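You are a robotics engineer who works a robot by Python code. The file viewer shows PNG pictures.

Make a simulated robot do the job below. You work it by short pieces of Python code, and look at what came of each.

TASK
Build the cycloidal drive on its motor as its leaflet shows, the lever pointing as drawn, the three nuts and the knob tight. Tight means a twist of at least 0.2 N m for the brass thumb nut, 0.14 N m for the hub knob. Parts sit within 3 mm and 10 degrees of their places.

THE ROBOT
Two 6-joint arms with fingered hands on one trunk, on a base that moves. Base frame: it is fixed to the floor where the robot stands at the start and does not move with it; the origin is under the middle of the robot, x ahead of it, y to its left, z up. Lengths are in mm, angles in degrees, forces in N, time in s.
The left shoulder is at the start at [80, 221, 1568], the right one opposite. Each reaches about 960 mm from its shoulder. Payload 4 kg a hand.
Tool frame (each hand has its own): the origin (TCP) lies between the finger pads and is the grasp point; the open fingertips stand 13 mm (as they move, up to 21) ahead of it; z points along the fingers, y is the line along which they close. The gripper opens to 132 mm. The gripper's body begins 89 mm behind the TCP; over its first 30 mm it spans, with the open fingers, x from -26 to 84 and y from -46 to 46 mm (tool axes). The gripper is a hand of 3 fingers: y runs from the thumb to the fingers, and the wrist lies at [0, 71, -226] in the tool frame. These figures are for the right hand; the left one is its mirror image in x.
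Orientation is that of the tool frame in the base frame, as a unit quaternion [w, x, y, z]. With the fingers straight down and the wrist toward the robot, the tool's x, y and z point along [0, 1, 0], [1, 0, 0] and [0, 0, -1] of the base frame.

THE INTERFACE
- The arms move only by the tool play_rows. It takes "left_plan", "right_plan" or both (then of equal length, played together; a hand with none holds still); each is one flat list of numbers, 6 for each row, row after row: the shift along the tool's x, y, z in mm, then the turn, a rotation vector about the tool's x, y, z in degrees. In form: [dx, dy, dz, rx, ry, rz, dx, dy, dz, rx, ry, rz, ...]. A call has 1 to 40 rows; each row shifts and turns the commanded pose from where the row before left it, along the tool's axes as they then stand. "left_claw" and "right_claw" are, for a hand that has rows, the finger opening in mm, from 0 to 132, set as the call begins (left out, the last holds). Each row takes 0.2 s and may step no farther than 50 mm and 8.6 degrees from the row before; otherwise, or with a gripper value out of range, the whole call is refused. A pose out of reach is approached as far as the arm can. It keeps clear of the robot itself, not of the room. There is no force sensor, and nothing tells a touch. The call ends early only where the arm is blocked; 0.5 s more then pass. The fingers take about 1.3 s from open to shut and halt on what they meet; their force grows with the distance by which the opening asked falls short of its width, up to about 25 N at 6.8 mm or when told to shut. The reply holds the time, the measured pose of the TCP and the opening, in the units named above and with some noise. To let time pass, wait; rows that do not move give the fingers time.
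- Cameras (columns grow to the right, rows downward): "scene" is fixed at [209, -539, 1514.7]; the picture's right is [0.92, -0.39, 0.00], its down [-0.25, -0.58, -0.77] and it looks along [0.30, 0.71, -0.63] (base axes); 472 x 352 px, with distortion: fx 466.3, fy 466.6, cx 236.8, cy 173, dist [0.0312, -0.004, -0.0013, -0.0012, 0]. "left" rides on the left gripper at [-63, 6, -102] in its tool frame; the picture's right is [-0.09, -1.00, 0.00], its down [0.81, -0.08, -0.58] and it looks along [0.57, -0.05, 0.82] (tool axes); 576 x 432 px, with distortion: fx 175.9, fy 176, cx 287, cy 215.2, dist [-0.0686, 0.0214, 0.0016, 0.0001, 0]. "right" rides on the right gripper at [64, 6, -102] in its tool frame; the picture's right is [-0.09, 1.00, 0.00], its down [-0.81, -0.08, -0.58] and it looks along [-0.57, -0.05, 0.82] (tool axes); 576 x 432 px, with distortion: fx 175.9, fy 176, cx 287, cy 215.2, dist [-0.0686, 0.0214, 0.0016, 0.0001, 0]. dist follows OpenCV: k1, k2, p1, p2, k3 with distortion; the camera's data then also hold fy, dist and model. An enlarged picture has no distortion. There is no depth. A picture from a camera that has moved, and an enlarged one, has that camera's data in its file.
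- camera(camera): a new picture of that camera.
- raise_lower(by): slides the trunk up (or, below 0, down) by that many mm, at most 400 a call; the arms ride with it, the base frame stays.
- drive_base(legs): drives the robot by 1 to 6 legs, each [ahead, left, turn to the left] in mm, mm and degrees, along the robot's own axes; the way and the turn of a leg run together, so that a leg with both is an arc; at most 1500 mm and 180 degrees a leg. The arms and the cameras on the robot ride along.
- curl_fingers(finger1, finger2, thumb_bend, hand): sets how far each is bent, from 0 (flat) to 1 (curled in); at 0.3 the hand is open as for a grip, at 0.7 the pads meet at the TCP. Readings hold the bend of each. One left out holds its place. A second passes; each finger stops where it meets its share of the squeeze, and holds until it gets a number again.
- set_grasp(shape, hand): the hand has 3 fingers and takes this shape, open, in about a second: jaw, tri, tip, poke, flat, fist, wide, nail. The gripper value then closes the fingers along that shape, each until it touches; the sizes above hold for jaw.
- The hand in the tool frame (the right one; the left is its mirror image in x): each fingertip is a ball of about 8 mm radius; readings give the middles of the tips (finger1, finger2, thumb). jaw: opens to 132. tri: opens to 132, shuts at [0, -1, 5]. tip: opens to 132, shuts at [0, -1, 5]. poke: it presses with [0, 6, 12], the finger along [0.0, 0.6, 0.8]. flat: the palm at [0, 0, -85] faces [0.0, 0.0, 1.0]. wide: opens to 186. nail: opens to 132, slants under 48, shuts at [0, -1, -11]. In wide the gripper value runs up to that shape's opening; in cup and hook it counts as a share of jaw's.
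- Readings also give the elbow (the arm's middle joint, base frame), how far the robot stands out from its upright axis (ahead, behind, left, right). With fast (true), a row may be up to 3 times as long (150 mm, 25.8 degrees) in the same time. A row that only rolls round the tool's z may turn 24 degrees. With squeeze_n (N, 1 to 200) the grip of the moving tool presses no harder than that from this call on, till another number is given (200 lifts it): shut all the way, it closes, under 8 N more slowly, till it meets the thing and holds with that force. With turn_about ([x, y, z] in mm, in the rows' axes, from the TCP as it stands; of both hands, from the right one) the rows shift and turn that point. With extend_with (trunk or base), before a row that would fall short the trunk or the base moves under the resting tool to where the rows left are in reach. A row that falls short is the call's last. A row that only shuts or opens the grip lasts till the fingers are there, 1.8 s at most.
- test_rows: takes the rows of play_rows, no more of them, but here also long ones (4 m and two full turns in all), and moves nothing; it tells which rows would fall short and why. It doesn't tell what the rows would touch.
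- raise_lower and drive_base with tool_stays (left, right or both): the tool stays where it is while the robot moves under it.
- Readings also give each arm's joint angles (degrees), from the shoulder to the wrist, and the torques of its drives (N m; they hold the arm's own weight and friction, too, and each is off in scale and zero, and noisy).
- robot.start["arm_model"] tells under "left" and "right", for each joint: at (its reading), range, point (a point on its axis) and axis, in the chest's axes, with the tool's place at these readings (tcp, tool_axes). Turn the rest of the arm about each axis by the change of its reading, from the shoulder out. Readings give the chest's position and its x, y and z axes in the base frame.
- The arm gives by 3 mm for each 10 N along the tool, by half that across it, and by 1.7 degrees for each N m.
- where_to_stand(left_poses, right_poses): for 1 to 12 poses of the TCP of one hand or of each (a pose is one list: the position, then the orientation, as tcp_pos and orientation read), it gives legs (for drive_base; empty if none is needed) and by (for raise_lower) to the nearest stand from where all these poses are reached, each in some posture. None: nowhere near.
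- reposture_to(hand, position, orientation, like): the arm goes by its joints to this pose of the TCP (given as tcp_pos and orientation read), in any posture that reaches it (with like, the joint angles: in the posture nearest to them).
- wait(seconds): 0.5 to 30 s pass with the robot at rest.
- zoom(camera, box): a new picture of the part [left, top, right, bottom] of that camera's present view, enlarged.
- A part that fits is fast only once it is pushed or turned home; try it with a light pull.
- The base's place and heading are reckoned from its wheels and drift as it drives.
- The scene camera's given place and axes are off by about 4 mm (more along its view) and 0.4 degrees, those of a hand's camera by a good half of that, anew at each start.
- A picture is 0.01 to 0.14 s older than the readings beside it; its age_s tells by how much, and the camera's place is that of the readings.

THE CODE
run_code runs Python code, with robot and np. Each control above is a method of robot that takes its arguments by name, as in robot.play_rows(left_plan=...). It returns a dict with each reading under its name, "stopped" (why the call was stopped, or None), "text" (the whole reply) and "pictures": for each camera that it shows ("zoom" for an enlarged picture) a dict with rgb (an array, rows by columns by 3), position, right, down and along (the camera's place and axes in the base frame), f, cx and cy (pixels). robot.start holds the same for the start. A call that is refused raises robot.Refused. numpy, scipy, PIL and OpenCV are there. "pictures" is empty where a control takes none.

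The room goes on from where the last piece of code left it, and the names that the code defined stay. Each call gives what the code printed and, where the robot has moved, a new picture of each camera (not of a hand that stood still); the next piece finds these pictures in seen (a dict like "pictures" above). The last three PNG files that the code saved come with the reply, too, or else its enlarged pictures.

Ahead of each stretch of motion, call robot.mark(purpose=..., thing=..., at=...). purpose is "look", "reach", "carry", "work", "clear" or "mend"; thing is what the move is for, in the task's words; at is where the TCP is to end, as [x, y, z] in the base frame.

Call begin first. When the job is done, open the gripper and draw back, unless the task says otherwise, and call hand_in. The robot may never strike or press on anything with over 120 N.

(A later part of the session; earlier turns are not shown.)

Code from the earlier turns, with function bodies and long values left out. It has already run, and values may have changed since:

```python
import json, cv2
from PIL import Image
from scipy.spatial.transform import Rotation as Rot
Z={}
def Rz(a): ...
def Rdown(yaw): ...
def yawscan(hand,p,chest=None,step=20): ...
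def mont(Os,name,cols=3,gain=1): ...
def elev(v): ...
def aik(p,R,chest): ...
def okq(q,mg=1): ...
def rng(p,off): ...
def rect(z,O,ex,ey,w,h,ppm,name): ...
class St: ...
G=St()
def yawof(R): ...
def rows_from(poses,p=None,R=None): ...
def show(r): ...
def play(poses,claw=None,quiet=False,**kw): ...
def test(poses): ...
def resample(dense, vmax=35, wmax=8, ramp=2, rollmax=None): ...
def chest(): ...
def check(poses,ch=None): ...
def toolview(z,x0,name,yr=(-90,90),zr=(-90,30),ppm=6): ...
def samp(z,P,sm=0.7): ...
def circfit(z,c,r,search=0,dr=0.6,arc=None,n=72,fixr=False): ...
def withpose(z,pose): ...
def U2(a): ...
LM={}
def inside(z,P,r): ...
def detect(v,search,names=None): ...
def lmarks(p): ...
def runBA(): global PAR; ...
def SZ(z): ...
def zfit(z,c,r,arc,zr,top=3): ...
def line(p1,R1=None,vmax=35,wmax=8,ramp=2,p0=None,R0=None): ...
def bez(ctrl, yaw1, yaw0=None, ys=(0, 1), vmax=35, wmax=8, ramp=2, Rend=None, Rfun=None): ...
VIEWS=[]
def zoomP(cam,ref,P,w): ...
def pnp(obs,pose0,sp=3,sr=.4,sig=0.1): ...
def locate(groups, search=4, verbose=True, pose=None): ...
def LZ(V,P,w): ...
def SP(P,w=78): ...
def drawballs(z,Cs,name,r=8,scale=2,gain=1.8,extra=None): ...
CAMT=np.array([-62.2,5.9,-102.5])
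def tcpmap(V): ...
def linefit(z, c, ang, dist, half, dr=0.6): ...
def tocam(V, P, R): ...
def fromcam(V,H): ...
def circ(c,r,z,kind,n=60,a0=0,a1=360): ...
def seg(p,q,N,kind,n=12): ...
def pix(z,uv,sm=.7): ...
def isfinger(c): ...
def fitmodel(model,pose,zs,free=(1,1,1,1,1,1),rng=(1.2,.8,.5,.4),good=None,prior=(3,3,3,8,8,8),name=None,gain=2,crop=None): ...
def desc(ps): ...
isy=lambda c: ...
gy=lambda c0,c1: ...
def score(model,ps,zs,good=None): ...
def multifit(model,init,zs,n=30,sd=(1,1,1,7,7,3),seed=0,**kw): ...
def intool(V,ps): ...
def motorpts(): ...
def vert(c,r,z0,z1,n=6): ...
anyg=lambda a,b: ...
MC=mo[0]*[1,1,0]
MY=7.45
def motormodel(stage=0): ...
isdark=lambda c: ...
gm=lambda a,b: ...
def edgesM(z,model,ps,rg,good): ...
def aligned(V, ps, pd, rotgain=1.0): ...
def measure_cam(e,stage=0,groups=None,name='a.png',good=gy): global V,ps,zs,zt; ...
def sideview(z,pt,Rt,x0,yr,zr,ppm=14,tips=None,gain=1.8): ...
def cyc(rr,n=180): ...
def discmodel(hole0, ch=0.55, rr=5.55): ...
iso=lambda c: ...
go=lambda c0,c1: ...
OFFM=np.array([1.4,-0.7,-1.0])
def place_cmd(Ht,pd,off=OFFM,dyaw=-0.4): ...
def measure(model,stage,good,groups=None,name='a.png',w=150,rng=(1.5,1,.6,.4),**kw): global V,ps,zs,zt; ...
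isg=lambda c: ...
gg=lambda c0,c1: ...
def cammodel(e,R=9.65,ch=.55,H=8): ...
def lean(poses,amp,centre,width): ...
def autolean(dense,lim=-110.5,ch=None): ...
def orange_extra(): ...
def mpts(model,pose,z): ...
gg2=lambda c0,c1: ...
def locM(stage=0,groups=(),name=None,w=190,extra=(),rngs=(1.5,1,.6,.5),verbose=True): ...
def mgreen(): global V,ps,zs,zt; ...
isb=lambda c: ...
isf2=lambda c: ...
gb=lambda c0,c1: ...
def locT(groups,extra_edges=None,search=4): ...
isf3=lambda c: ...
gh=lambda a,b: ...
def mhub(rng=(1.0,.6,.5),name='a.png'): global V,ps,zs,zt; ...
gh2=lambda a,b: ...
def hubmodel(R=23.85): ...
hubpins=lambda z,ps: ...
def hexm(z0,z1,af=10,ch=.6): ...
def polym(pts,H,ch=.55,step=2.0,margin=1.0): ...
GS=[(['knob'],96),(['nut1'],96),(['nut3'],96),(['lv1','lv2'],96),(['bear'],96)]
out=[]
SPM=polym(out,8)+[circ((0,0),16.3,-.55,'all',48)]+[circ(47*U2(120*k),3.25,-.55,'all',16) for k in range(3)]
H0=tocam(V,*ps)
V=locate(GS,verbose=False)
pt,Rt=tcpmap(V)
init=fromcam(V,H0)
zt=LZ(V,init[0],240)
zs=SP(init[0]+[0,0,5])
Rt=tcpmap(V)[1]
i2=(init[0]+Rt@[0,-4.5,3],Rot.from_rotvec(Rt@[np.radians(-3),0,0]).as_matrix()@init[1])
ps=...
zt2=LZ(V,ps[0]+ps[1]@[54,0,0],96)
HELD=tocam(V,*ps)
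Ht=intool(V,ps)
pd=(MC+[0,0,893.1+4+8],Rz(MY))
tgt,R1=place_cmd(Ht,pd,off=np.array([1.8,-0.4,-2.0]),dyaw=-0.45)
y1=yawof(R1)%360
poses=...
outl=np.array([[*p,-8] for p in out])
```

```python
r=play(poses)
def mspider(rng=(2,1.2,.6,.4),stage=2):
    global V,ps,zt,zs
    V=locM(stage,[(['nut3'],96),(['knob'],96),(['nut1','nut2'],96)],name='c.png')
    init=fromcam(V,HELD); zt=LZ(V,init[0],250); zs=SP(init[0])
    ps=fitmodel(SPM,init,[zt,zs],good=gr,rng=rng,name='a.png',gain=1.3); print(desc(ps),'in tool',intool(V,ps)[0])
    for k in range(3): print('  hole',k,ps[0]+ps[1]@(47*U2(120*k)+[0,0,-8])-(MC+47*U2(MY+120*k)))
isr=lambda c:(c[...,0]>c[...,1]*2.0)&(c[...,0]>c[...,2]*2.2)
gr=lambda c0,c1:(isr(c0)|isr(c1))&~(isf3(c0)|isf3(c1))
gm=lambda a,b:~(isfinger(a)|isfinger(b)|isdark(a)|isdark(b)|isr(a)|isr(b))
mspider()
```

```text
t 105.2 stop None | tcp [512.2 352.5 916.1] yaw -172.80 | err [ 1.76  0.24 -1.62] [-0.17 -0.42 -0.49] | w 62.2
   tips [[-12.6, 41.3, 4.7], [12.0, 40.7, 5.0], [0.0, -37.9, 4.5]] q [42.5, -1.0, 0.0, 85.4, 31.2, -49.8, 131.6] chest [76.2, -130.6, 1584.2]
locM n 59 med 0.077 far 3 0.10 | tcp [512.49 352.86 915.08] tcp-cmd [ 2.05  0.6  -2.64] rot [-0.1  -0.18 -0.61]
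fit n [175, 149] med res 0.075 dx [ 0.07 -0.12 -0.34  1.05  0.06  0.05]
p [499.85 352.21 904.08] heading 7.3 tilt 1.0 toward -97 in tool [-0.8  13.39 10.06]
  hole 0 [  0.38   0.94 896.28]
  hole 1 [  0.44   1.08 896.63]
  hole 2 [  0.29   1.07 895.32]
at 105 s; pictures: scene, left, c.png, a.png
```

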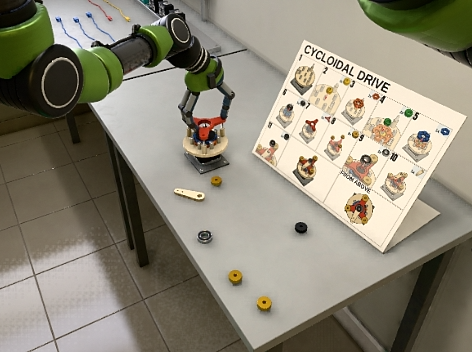

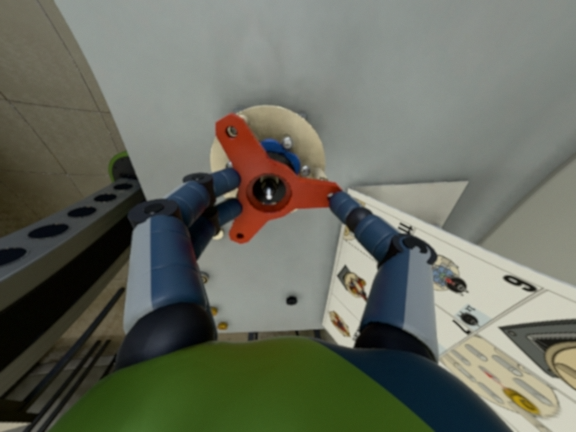

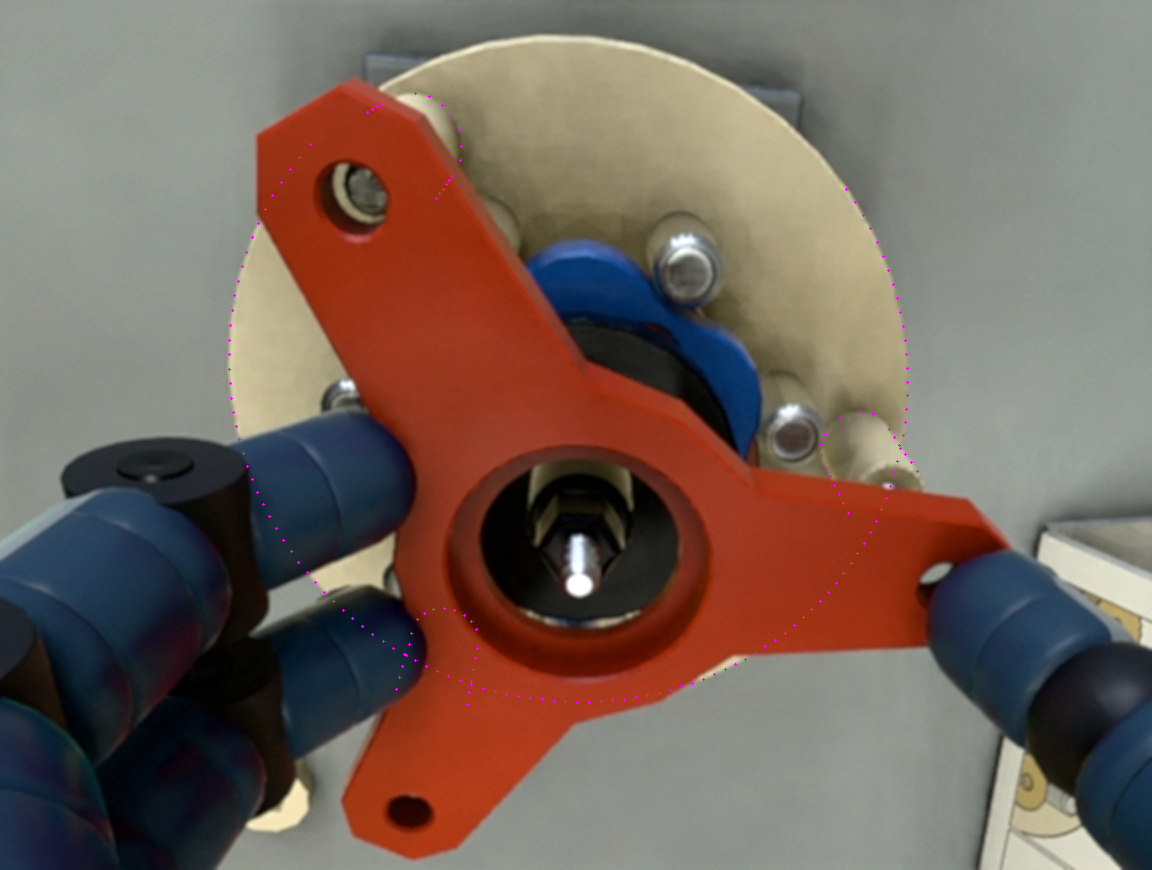

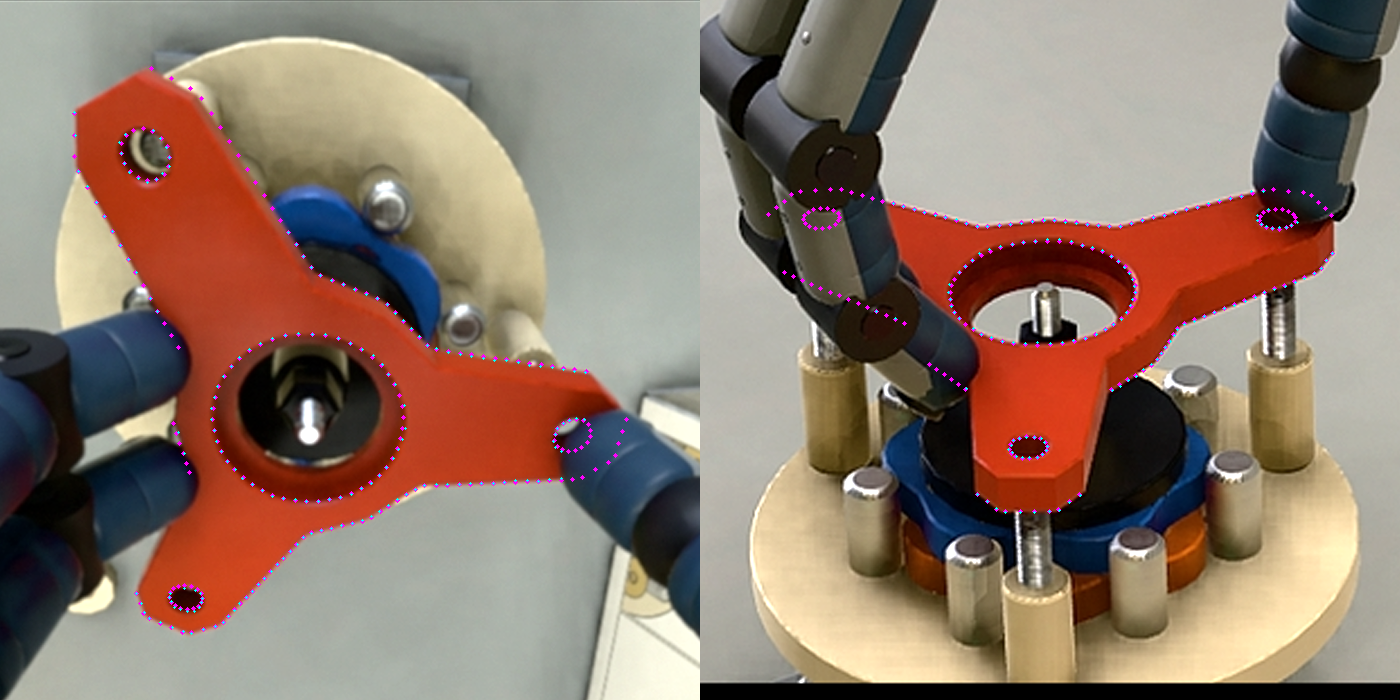

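```python
HELD=tocam(V,*ps)
pn,Rn=aligned(V,ps,(MC+[0,0,894.2+8],Rz(MY)),0.9); print(pn-G.p)
r=play([(pn+[0,0,d],Rn) for d in(1,0)],quiet=True)
mspider(rng=(.8,.6,.4))
```

```text
[-0.34 -0.71 -1.91]
locM n 65 med 0.074 far 2 0.10 | tcp [512.02 351.34 912.77] tcp-cmd [ 1.92 -0.21 -3.04] rot [ 0.11 -0.02 -0.21]
fit n [176, 148] med res 0.084 dx [ 0.09 -0.05 -0.08  0.    0.09  0.01]
p [499.42 350.41 901.75] heading 7.8 tilt 0.4 toward -51 in tool [-0.74 13.32 10.15]
  hole 0 [ -0.15  -0.54 893.58]
  hole 1 [ -0.36  -1.06 894.08]
  hole 2 [  0.19  -0.98 893.59]
at 106 s; pictures: scene, c.png, a.png
```

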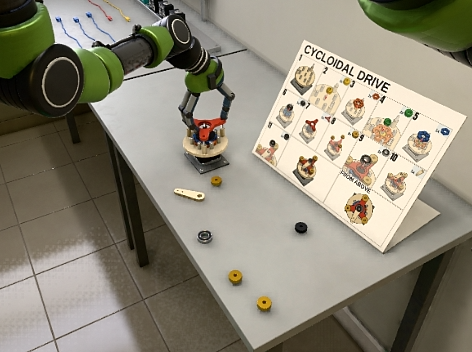

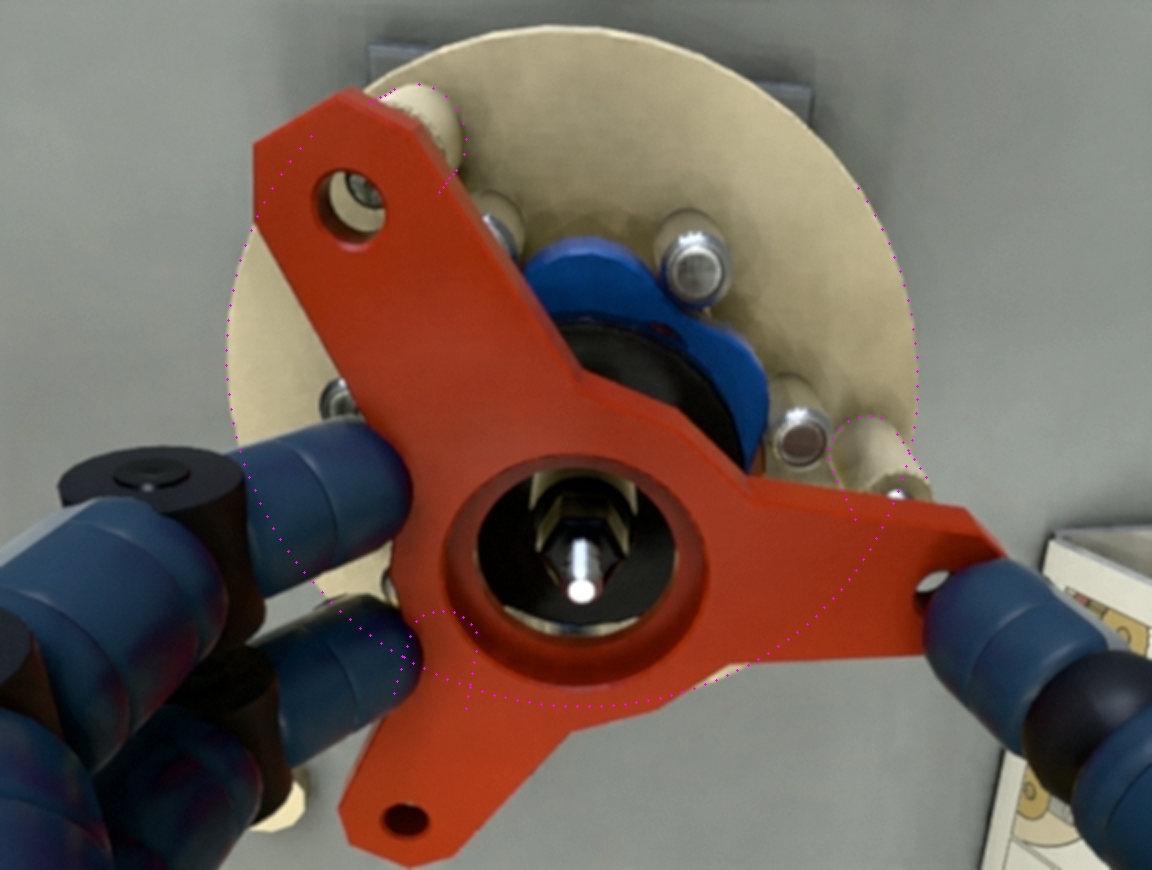

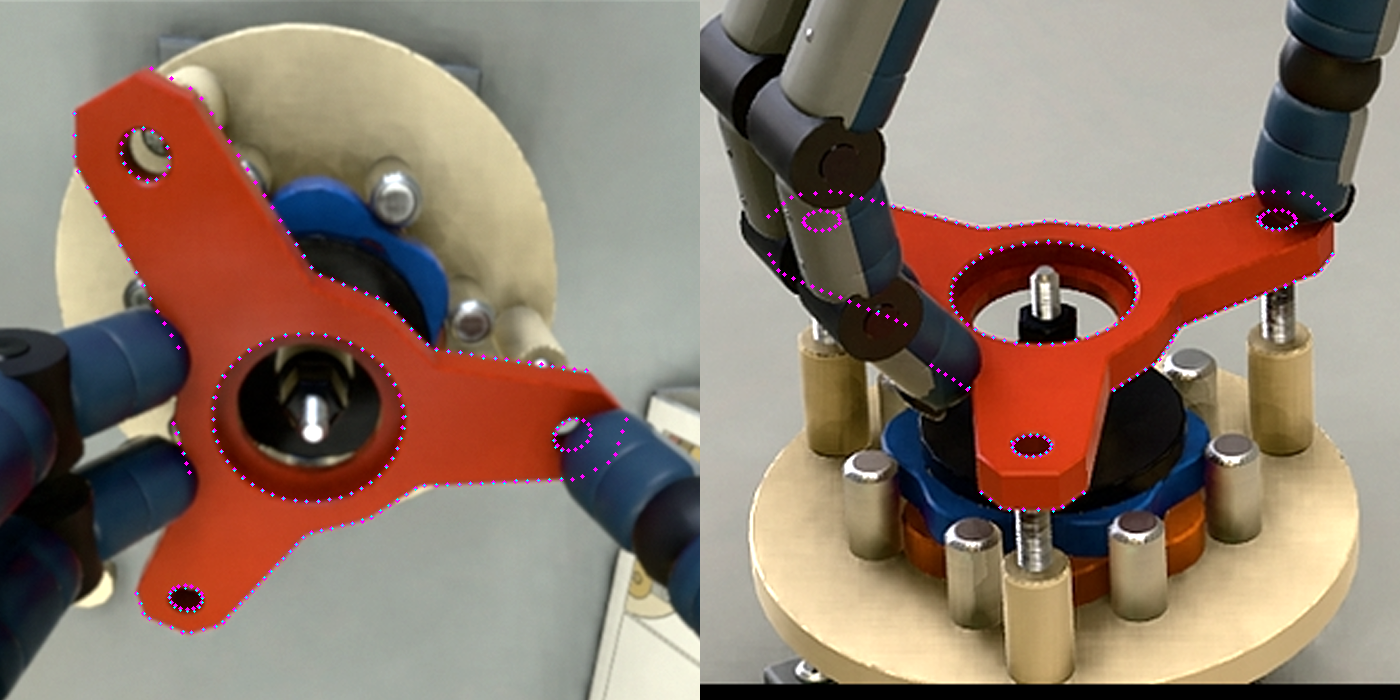

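```python
pn,Rn=aligned(V,ps,(ps[0]+[0.05,0.55,0],Rz(-0.25)@ps[1]))
r=play([(pn+[0,0,-d],Rn) for d in(.3,.9,1.7,2.7,4,5.5,7.2)],quiet=True)
mspider(rng=(1.5,.8,.6,.4)); show(r)
```

```text
locM n 69 med 0.060 far 2 0.02 | tcp [512.46 352.07 906.5 ] tcp-cmd [ 2.3   0.03 -2.11] rot [ 0.06  0.16 -0.47]
fit n [180, 150] med res 0.079 dx [ 0.06  0.04 -0.01 -0.04  0.03  0.05]
p [499.79 351.34 895.6 ] heading 7.4 tilt 0.4 toward -31 in tool [-0.83 13.33 10.07]
  hole 0 [  0.25  -0.   887.33]
  hole 1 [  0.29   0.09 887.92]
  hole 2 [  0.19   0.08 887.54]
t 107.5 stop None | tcp [511.9 351.4 907.8] yaw -172.62 | err [ 1.74 -0.64 -0.8 ] [ 0.06  0.15 -0.18] | w 62.2
   tips [[-12.6, 41.3, 4.7], [12.0, 40.7, 5.0], [0.0, -37.9, 4.5]] q [42.5, -0.4, 0.0, 83.3, 31.8, -49.3, 131.1] chest [76.2, -130.7, 1584.2]
at 107 s; pictures: scene, left, c.png, a.png
```

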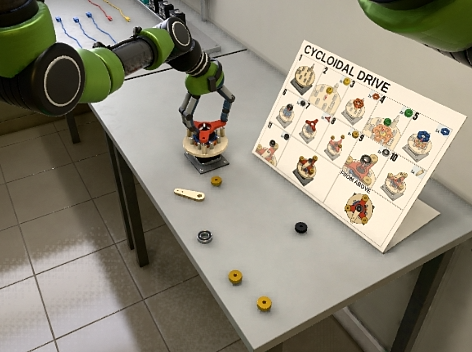

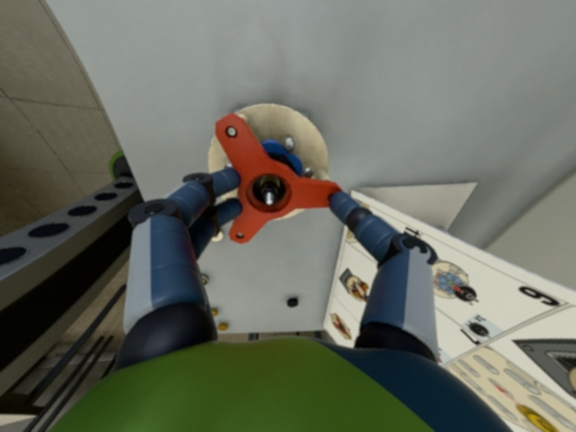

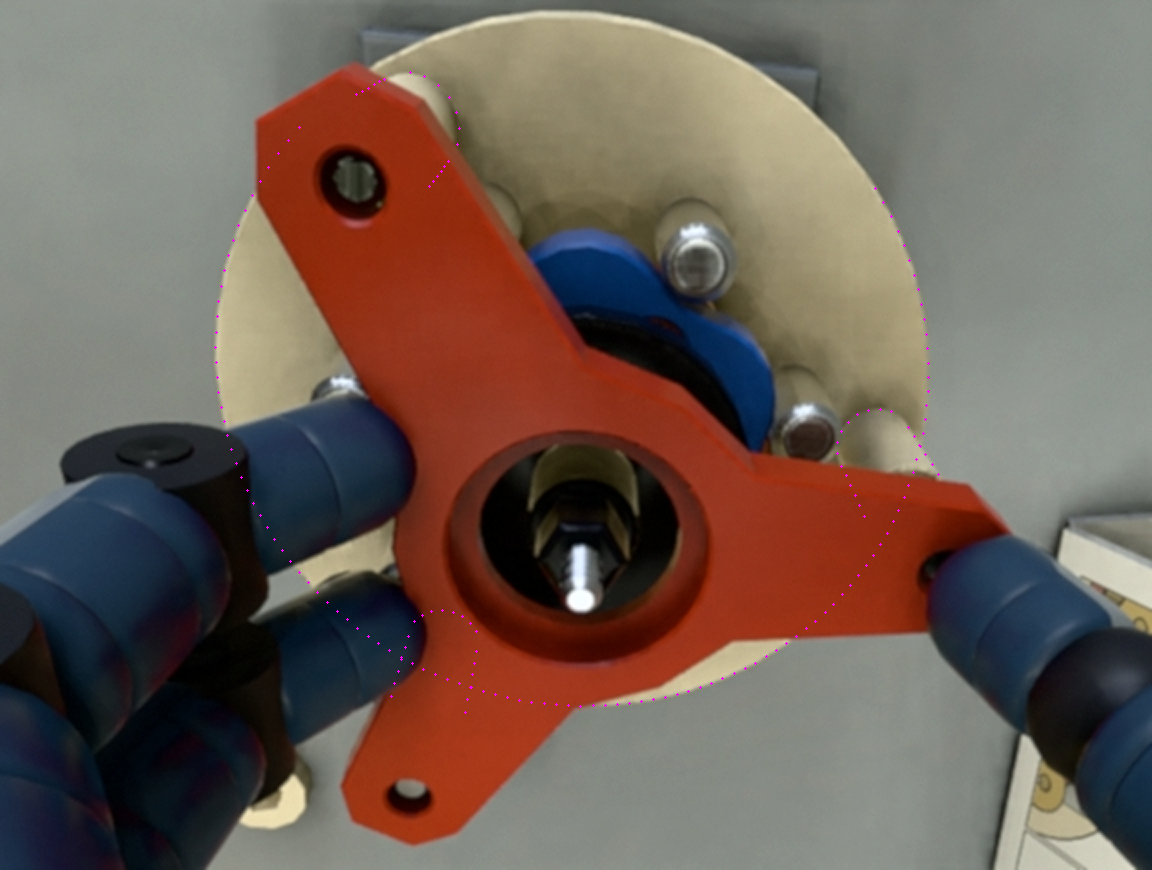

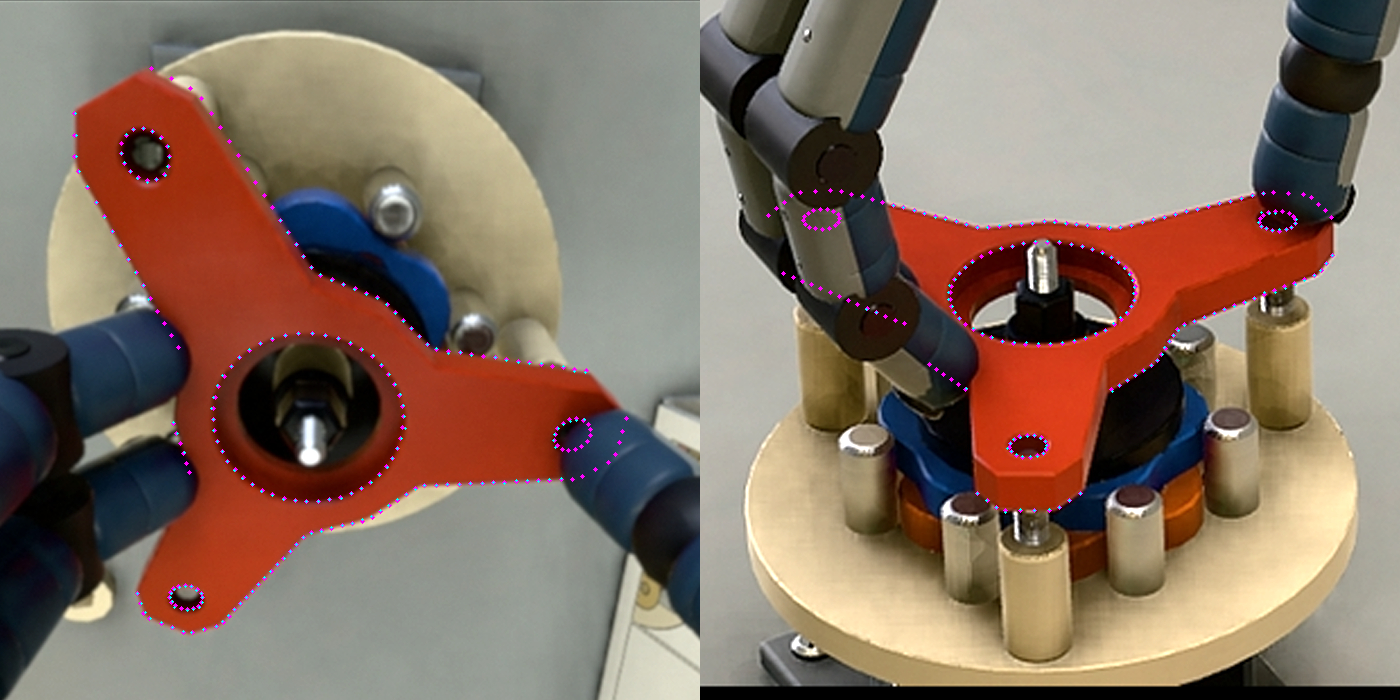

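```python
r=play([(G.p+[-0.15,0,-d],G.R) for d in(1.4,2.8)],quiet=True)
robot.mark(purpose='clear',thing='red spider',at=G.p.tolist())
r=play([(G.p,G.R)],claw=76)
HELD=None
V=locM(2,[(['nut3'],96),(['knob'],96),(['nut1','nut2'],96)])
init=(MC+[0,0,883.6],Rz(MY)); zt=LZ(V,init[0],250); zs=SP(init[0])
drawballs(zs,[],'b.png',gain=1.2)
ps=fitmodel(SPM,init,[zt,zs],good=gr,rng=(2,1.2,.6,.4),name='a.png',gain=1.3); print(desc(ps))
for k in range(3): print('  hole',k,ps[0]+ps[1]@(47*U2(120*k)+[0,0,-8])-(MC+47*U2(MY+120*k)))
```

```text
t 109.4 stop None | tcp [512.1 351.  903. ] yaw -172.62 | err [ 2.09 -1.04 -2.8 ] [ 0.07 -0.01 -0.18] | w 75.6
   tips [[-11.9, 46.0, 4.9], [11.6, 45.6, 5.3], [-0.1, -45.9, 4.6]] q [42.4, -0.3, 0.0, 82.7, 32.0, -48.8, 130.8] chest [76.1, -130.7, 1584.2]
locM n 77 med 0.055 far 2 0.04 | tcp [512.47 351.32 903.46] tcp-cmd [ 2.46 -0.73 -2.34] rot [ 0.08  0.02 -0.46]
fit n [162, 137] med res 0.086 dx [-0.24 -0.19  0.4   0.14  0.01 -0.13]
p [499.26 351.12 884.  ] heading 7.3 tilt 0.1 toward -85
  hole 0 [ -0.23  -0.27 876.01]
  hole 1 [ -0.16  -0.11 876.1 ]
  hole 2 [ -0.34  -0.13 875.9 ]
at 109 s; pictures: scene, left, b.png, a.png
```

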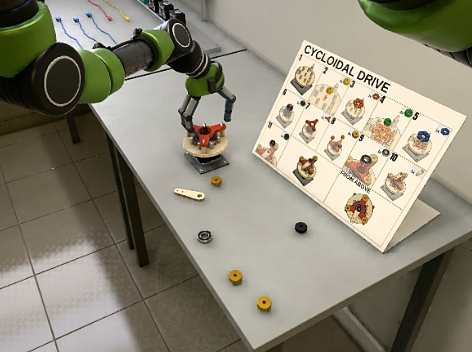

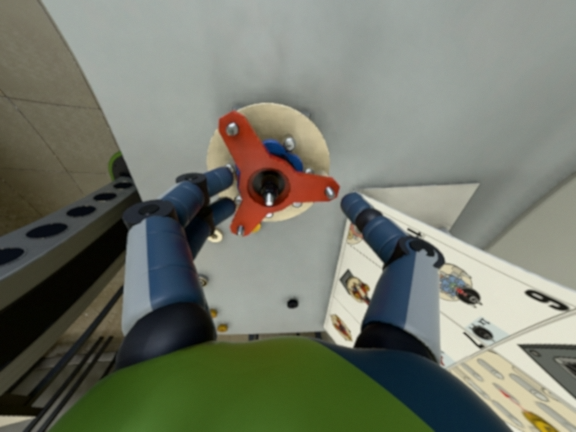

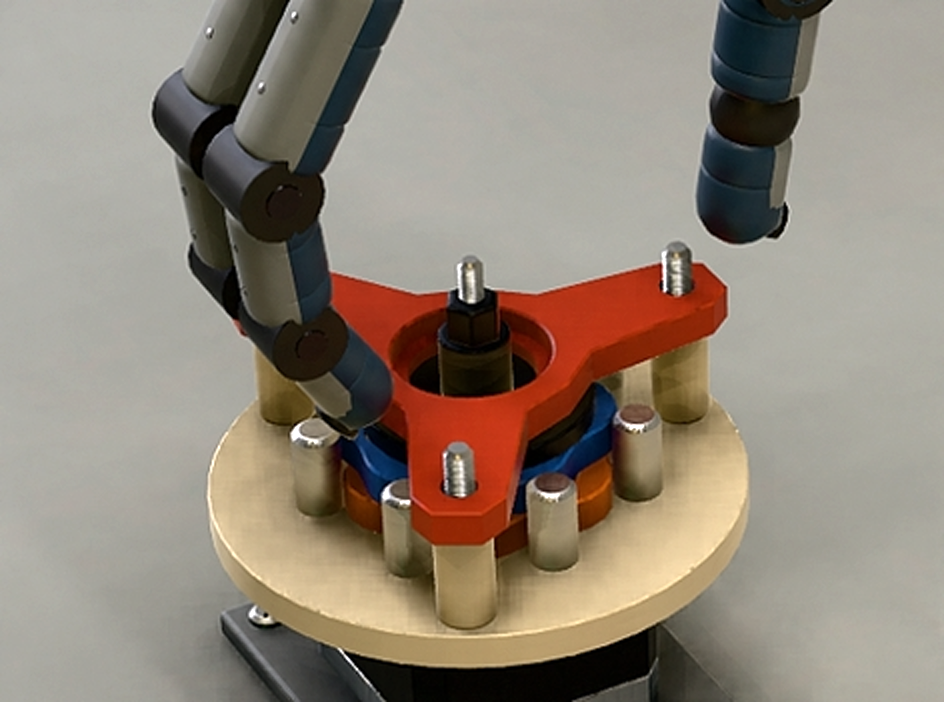

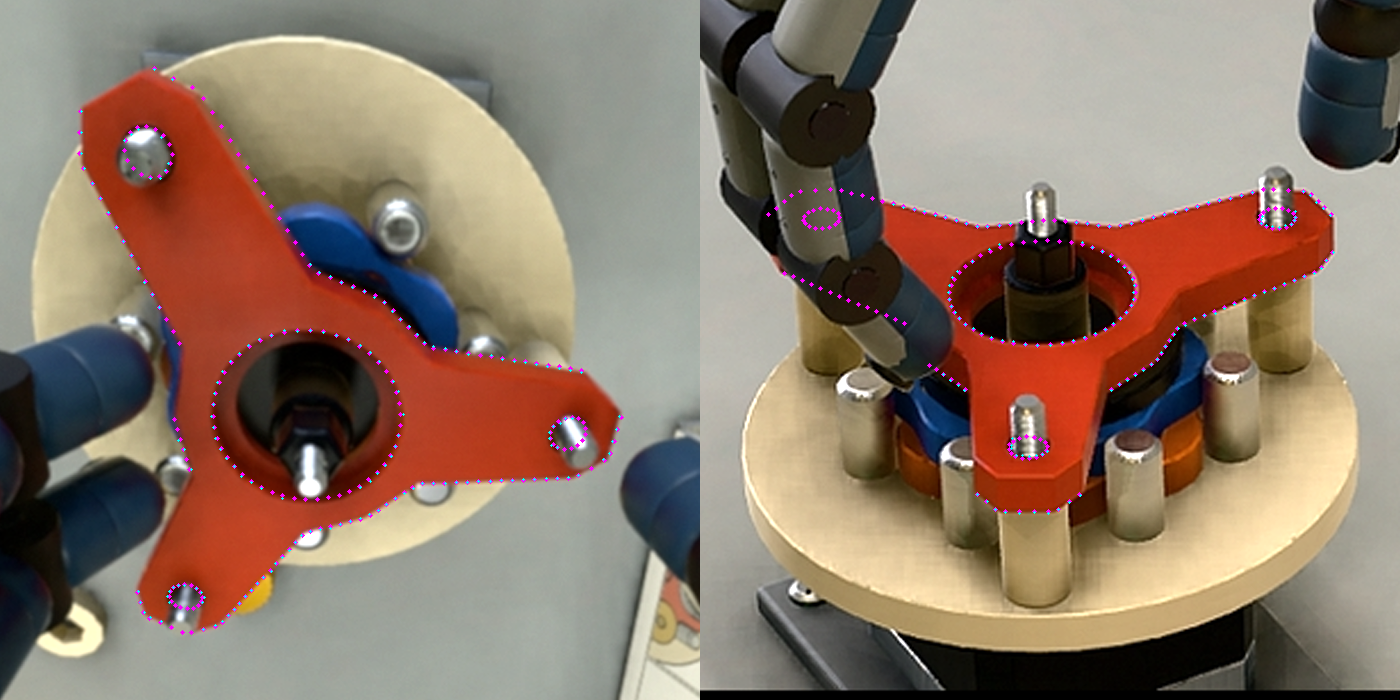

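```python
SPP=ps
STUD=[MC+47*U2(MY+120*k) for k in range(3)]
def Rtilt(yaw,t): return Rdown(yaw)@Rot.from_euler('x',-t,degrees=True).as_matrix()
for nm,P in [('s0',STUD[0]),('s1',STUD[1]),('s2',STUD[2]),('hub',MC)]:
    az=np.degrees(np.arctan2(P[1]-90,P[0]-150))
    for z in((902,912) if nm!='hub' else (915,923)):
        o=[]
        for dz in(3,-15,-30):
            for t in(0,3,5):
                qs=[aik(P+[0,0,z],Rtilt(az+r_,t),chest()+[0,0,dz]) for r_ in range(-160,161,10)]
                o.append('%d/%d:'%(dz,t)+('far' if any(q is None for q in qs) else '%.0f,%.0f'%(min(q[5] for q in qs),min(q[3] for q in qs))))
        print(nm,round(az),z,' '.join(o))
def nutmodel(R=12.25,H=10,rh=3.45,Hc=14,rc=8):
    return [circ((0,0),R,-.3,'all',72),circ((0,0),R,-H+.3,'front',72),circ((0,0),rh,-.3,'all',24),vert((0,0),R+.1,-H+1,-1,6)]
n3=LM['nut3'][0]
z=SP(n3);v=(n3-z['position'])*[1,1,0];v/=np.linalg.norm(v);rt=np.array([v[1],-v[0],0])
ims=[]
for z in(z,VIEWS[12]['zs'][3] if False else None):
    if z is None: continue
    im=rect(z,n3*[1,1,0]-rt*18+[0,0,825],rt,np.array([0,0,-1]),36,40,20,None);im=np.clip(im*1.8,0,255).astype(np.uint8)
    for h in range(785,825,5): cv2.line(im,(0,(825-h)*20),(720,(825-h)*20),(255,0,255),1);cv2.putText(im,str(h),(2,(825-h)*20-2),0,.4,(0,0,255),1)
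    ims.append(im)
d=n3-Z['hubS']['position'];print('slope',-d[2]/np.hypot(*d[:2]))
Vg=[v for v in VIEWS if 'zs' in v and abs(yawof(v['cmd'][1])-68.5)<1][0]
zn=Vg['zs'][4];v=(n3-zn['position'])*[1,1,0];D=np.linalg.norm(v);v/=D;rt=np.array([v[1],-v[0],0]);print('slope2',(zn['position'][2]-805)/D)
im=rect(zn,n3*[1,1,0]-rt*18+[0,0,825],rt,np.array([0,0,-1]),36,40,20,None);im=np.clip(im*1.8,0,255).astype(np.uint8)
for h in range(785,825,5): cv2.line(im,(0,(825-h)*20),(720,(825-h)*20),(255,0,255),1);cv2.putText(im,str(h),(2,(825-h)*20-2),0,.4,(0,0,255),1)
Image.fromarray(np.hstack(ims+[im])).save('a.png')
```

```text
s0 34 902 3/0:-103,25 3/3:-106,36 3/5:-106,41 -15/0:-110,36 -15/3:-111,44 -15/5:-111,48 -30/0:-114,43 -30/3:-114,49 -30/5:-114,53
s0 34 912 3/0:-107,32 3/3:-109,41 3/5:-109,45 -15/0:-113,41 -15/3:-113,47 -15/5:-113,51 -30/0:-117,46 -30/3:-117,52 -30/5:-116,55
s1 43 902 3/0:-113,48 3/3:-112,53 3/5:-112,56 -15/0:-117,53 -15/3:-116,58 -15/5:-115,61 -30/0:-120,58 -30/3:-119,62 -30/5:-118,65
s1 43 912 3/0:-115,51 3/3:-114,56 3/5:-114,59 -15/0:-119,56 -15/3:-118,61 -15/5:-117,64 -30/0:-122,60 -30/3:-121,64 -30/5:-120,67
s2 33 902 3/0:-117,61 3/3:-116,65 3/5:-115,68 -15/0:-121,66 -15/3:-120,69 -15/5:-118,72 -30/0:-124,69 -30/3:-122,73 -30/5:-121,75
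s2 33 912 3/0:-119,64 3/3:-118,68 3/5:-117,70 -15/0:-123,68 -15/3:-121,72 -15/5:-120,74 -30/0:-126,71 -30/3:-124,75 -30/5:-123,77
hub 37 915 3/0:-116,53 3/3:-115,58 3/5:-114,60 -15/0:-120,58 -15/3:-119,62 -15/5:-118,65 -30/0:-123,62 -30/3:-122,66 -30/5:-121,68
hub 37 923 3/0:-118,55 3/3:-117,60 3/5:-116,62 -15/0:-122,60 -15/3:-120,64 -15/5:-120,67 -30/0:-125,63 -30/3:-123,67 -30/5:-122,70
slope 0.833262975961664
slope2 0.3253371086990464
at 109 s; pictures: a.png
```

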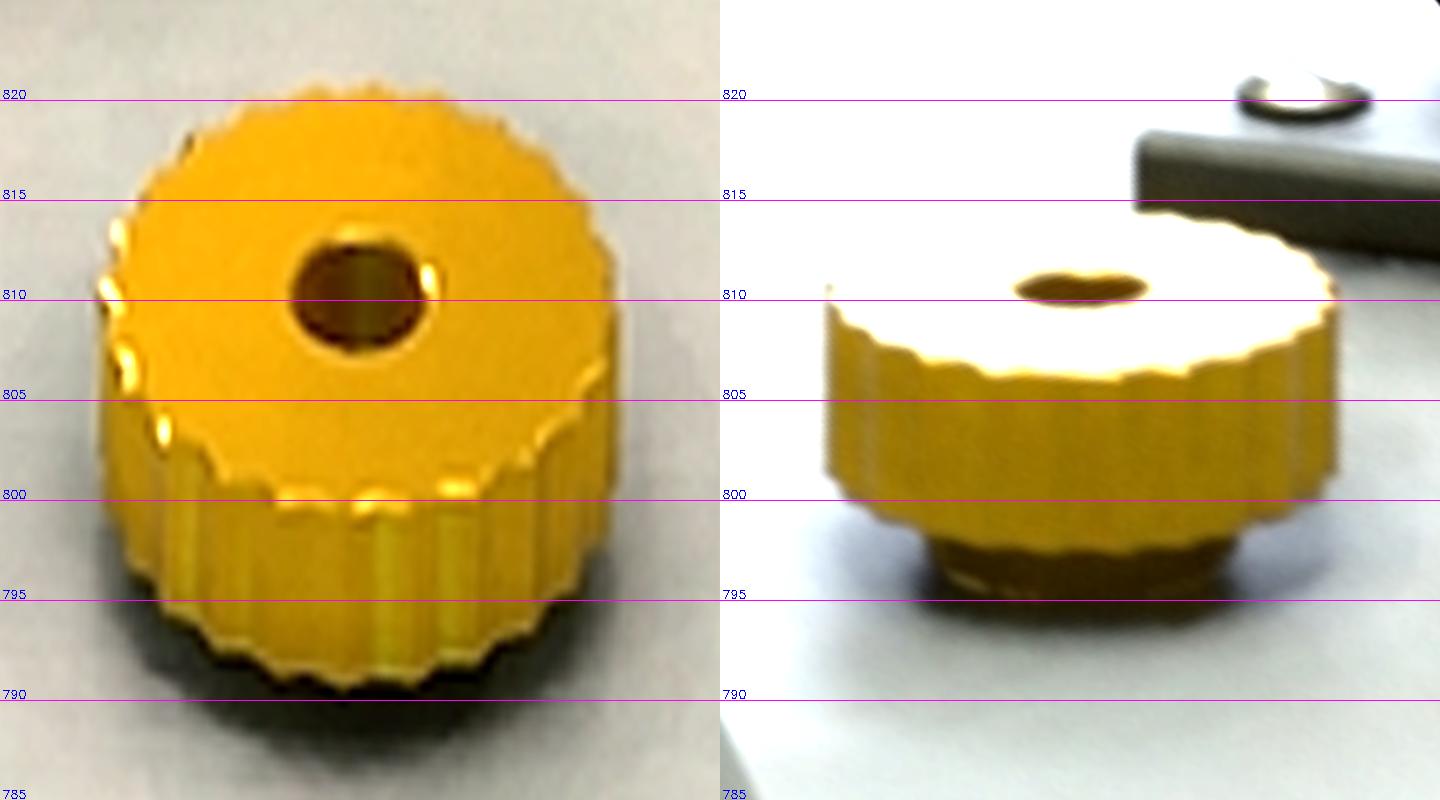

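```python
def nutmodel(R=12.45,H=9,rh=3.4):
    return [circ((0,0),R,-.2,'all',72),circ((0,0),R,-H+.2,'front',72),circ((0,0),rh,-.3,'all',24),vert((0,0),R+.2,-H+1,-1,6)]
NM=nutmodel()
YN=188.0
pg=np.r_[(n3-Rdown(YN)@[-0.4,1.8,0])[:2],833]-np.array([1.5,0,-2.3])
robot.mark(purpose='clear',thing='red spider',at=(G.p+[0,0,26]).tolist())
r=play([(G.p+[0,0,d],G.R) for d in(5,15,26)],quiet=True)
poses=bez([G.p+[0,-25,10],pg+[0,0,105],pg+[0,0,40],pg],YN,yaw0=yawof(G.R)%360,vmax=28,ramp=2); print(check(poses))
for p,R in poses: print(p)
robot.mark(purpose='reach',thing='brass thumb nut',at=[489,253,814])
r=play(poses,claw=36)
GN=[(['knob'],96),(['nut1'],96),(['nut2'],96),(['bear'],96),(['lv1','lv2'],96)]
V=locate(GN+[(['nut3'],96)]); pt,Rt=tcpmap(V); print(pt,yawof(Rt),'tcp-cmd',pt-G.p,'nut in tool',Rt.T@(n3-pt))
```

```text
9 rows; q min [ 30.  -9.   0.  77.  22. -53. 135.] max [ 42.  -2.   0.  93.  29. -36. 146.] jump 5.0
True
[509.52 344.32 934.08]
[507.12 328.47 935.71]
[502.3  305.02 932.53]
[497.28 283.73 922.38]
[493.14 267.34 905.23]
[490.56 257.58 883.31]
[489.45 253.48 859.51]
[489.26 252.79 843.37]
[489.25 252.75 835.3 ]
t 112.7 stop None | tcp [491.1 252.2 831. ] yaw -172.30 | err [ 1.85 -0.55 -4.3 ] [-0.06 -0.25 -0.3 ] | w 35.8
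   tips [[-12.2, 25.7, 5.7], [11.5, 26.3, 5.6], [-0.4, -27.0, 4.3]] q [29.7, -6.5, 0.0, 77.0, 25.1, -34.8, 142.0] chest [76.1, -131.1, 1584.2]
corr [ 1.15  0.16 -0.76 -0.27  0.09 -0.3 ] resid {'nut1': 0.29, 'nut3': 0.03, 'knob': 1.24, 'lv1': 0.02, 'lv2': 0.01}
cam in commanded tool frame [-62.31   4.27 -97.34] [0.15 0.38 0.43]
[490.74 252.34 830.57] -172.43147123971463 tcp-cmd [ 1.49 -0.41 -4.73] nut in tool [-0.93  1.79 20.2 ]
at 113 s; pictures: scene, left, 516_zoom.png, 517_zoom.png, 518_zoom.png
```

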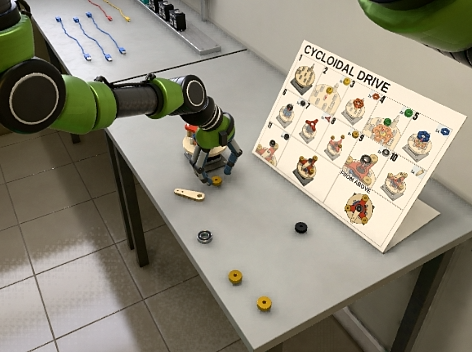

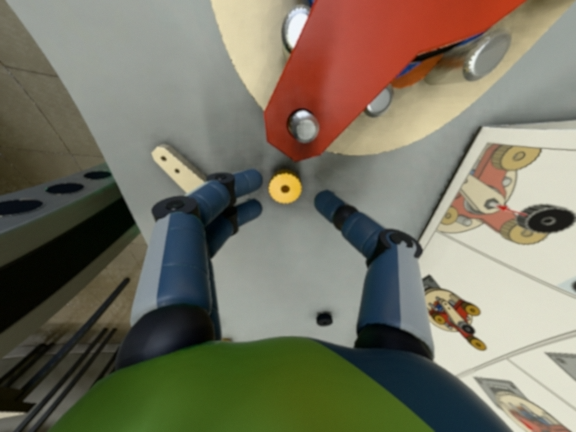

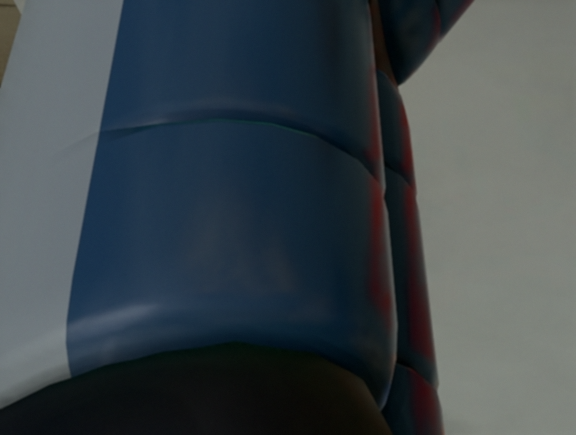

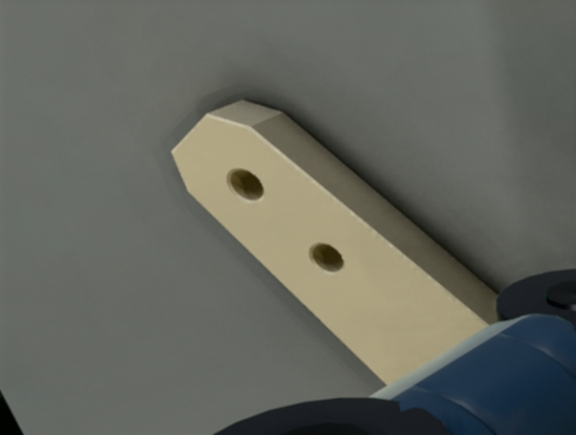

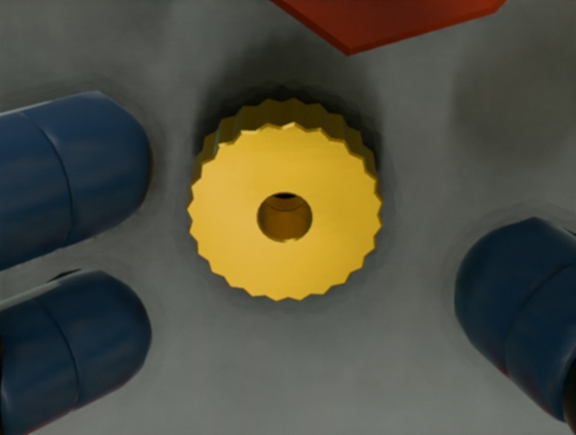

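```python
import inspect
print(G.p, yawof(G.R), G.last.keys() if hasattr(G.last,'keys') else G.last)
```

```text
[489.25 252.75 835.3 ] -172.0 dict_keys(['stopped', 'text', 't', 'left_tcp_pos', 'left_orientation', 'left_width', 'left_shape', 'left_bend', 'left_fingertips', 'left_joint angles', 'left_joint torques', 'left_elbow', 'right_tcp_pos', 'right_orientation', 'right_width', 'right_shape', 'right_bend', 'right_fingertips', 'right_joint angles', 'right_joint torques', 'right_elbow', "left joints allow a turn about the tool's z of", 'trunk travel left (down, up)', 'robot x, y, heading', 'stands out', 'chest position', 'chest axes', 'pictures'])
at 113 s; pictures: none, as the robot has not moved
```

```python
s=robot.camera(camera='scene')['pictures']['scene']; l=robot.camera(camera='left')['pictures']['left']
Image.fromarray(s['rgb']).resize((944,704),Image.BICUBIC).save('s.png')
Image.fromarray(l['rgb']).resize((1152,864),Image.BICUBIC).save('l.png')
print(OFFM, CAMT, GN, YN, n3, STUD)
```

```text
[ 1.4 -0.7 -1. ] [ -62.2    5.9 -102.5] [(['knob'], 96), (['nut1'], 96), (['nut2'], 96), (['bear'], 96), (['lv1', 'lv2'], 96)] 188.0 [488.91 252.9  810.36] [array([546.1, 357.4,   0. ]), array([470.92, 388.62,   0.  ]), array([481.47, 307.9 ,   0.  ])]
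at 113 s; pictures: s.png, l.png
```

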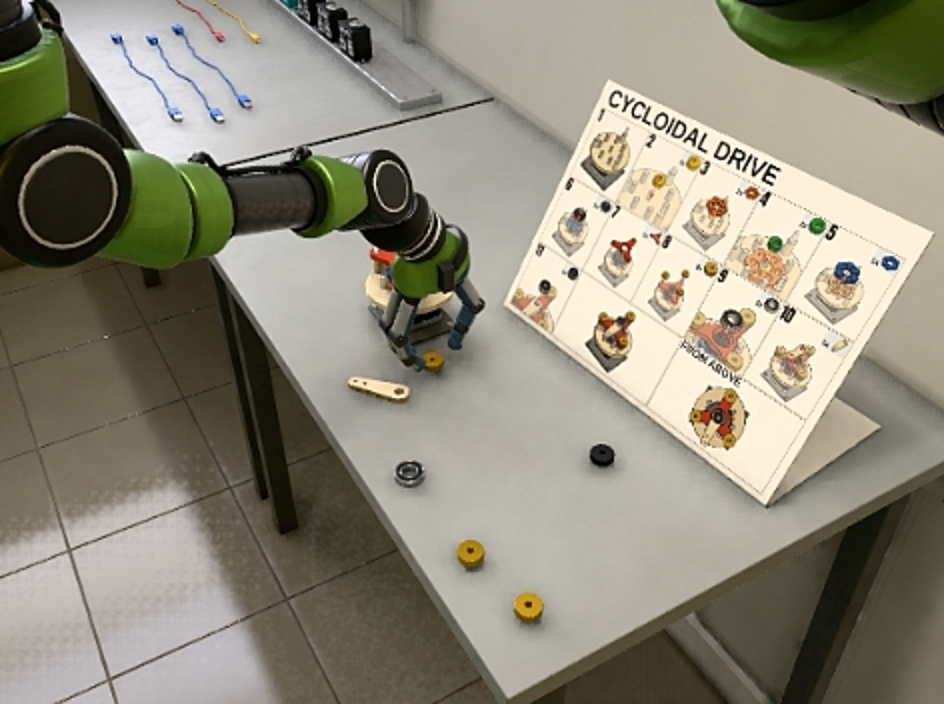

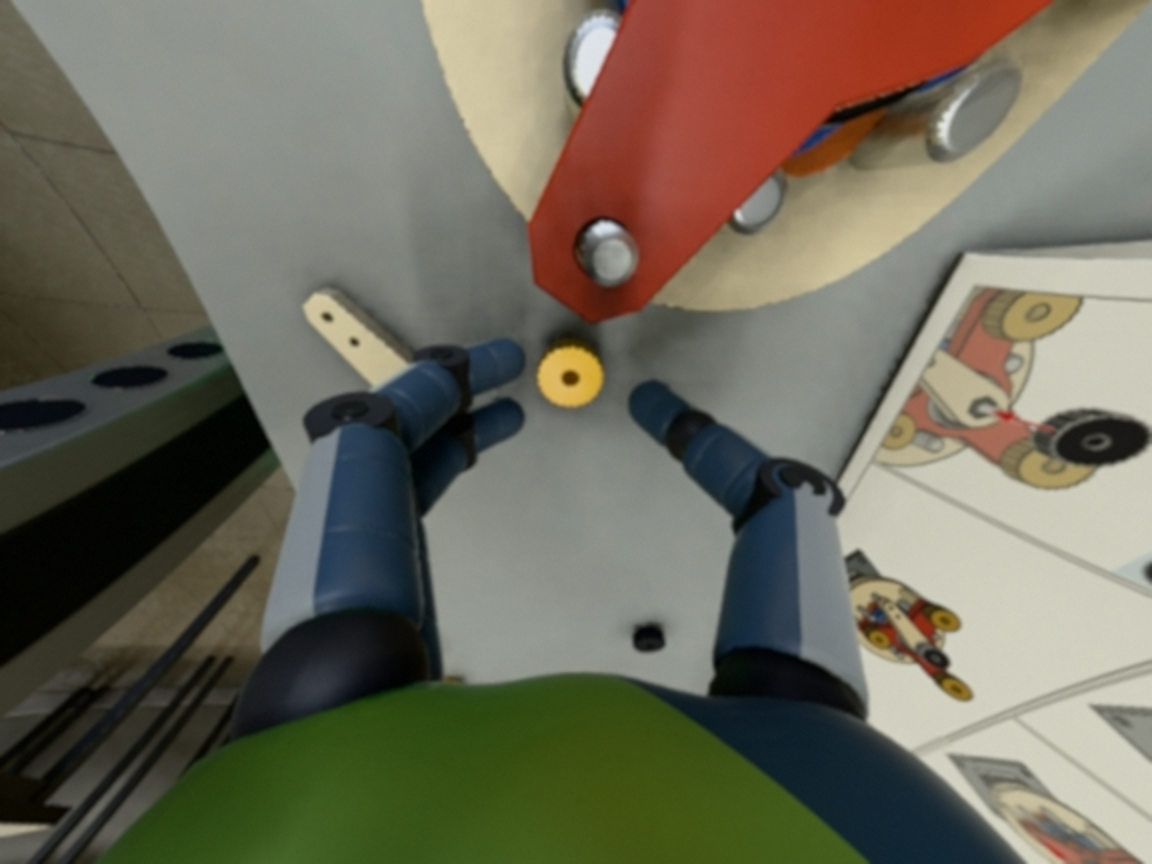

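```python
r=play(line([489.25,252.75,818.2],vmax=8,ramp=2))
V=locM(stage=2,name='m.png')
z=LZ(V,n3,96); Image.fromarray(z['rgb']).save('z.png')
print(intool(V,(n3,np.eye(3)))[0])
```

```text
t 113.8 stop None | tcp [490.  252.  817.3] yaw -172.30 | err [ 0.75 -0.75 -0.9 ] [-0.06 -0.25 -0.3 ] | w 35.8
   tips [[-12.2, 25.7, 5.7], [11.5, 26.3, 5.6], [-0.4, -27.0, 4.3]] q [29.9, -5.3, 0.0, 73.1, 27.2, -32.4, 139.5] chest [76.0, -131.1, 1584.2]
locM n 13 med 0.026 far 0 0.00 | tcp [489.39 253.31 817.19] tcp-cmd [ 0.14  0.56 -1.01] rot [ 0.01 -0.01 -0.35]
[0.35 0.53 6.83]
at 114 s; pictures: scene, left, m.png, z.png
```

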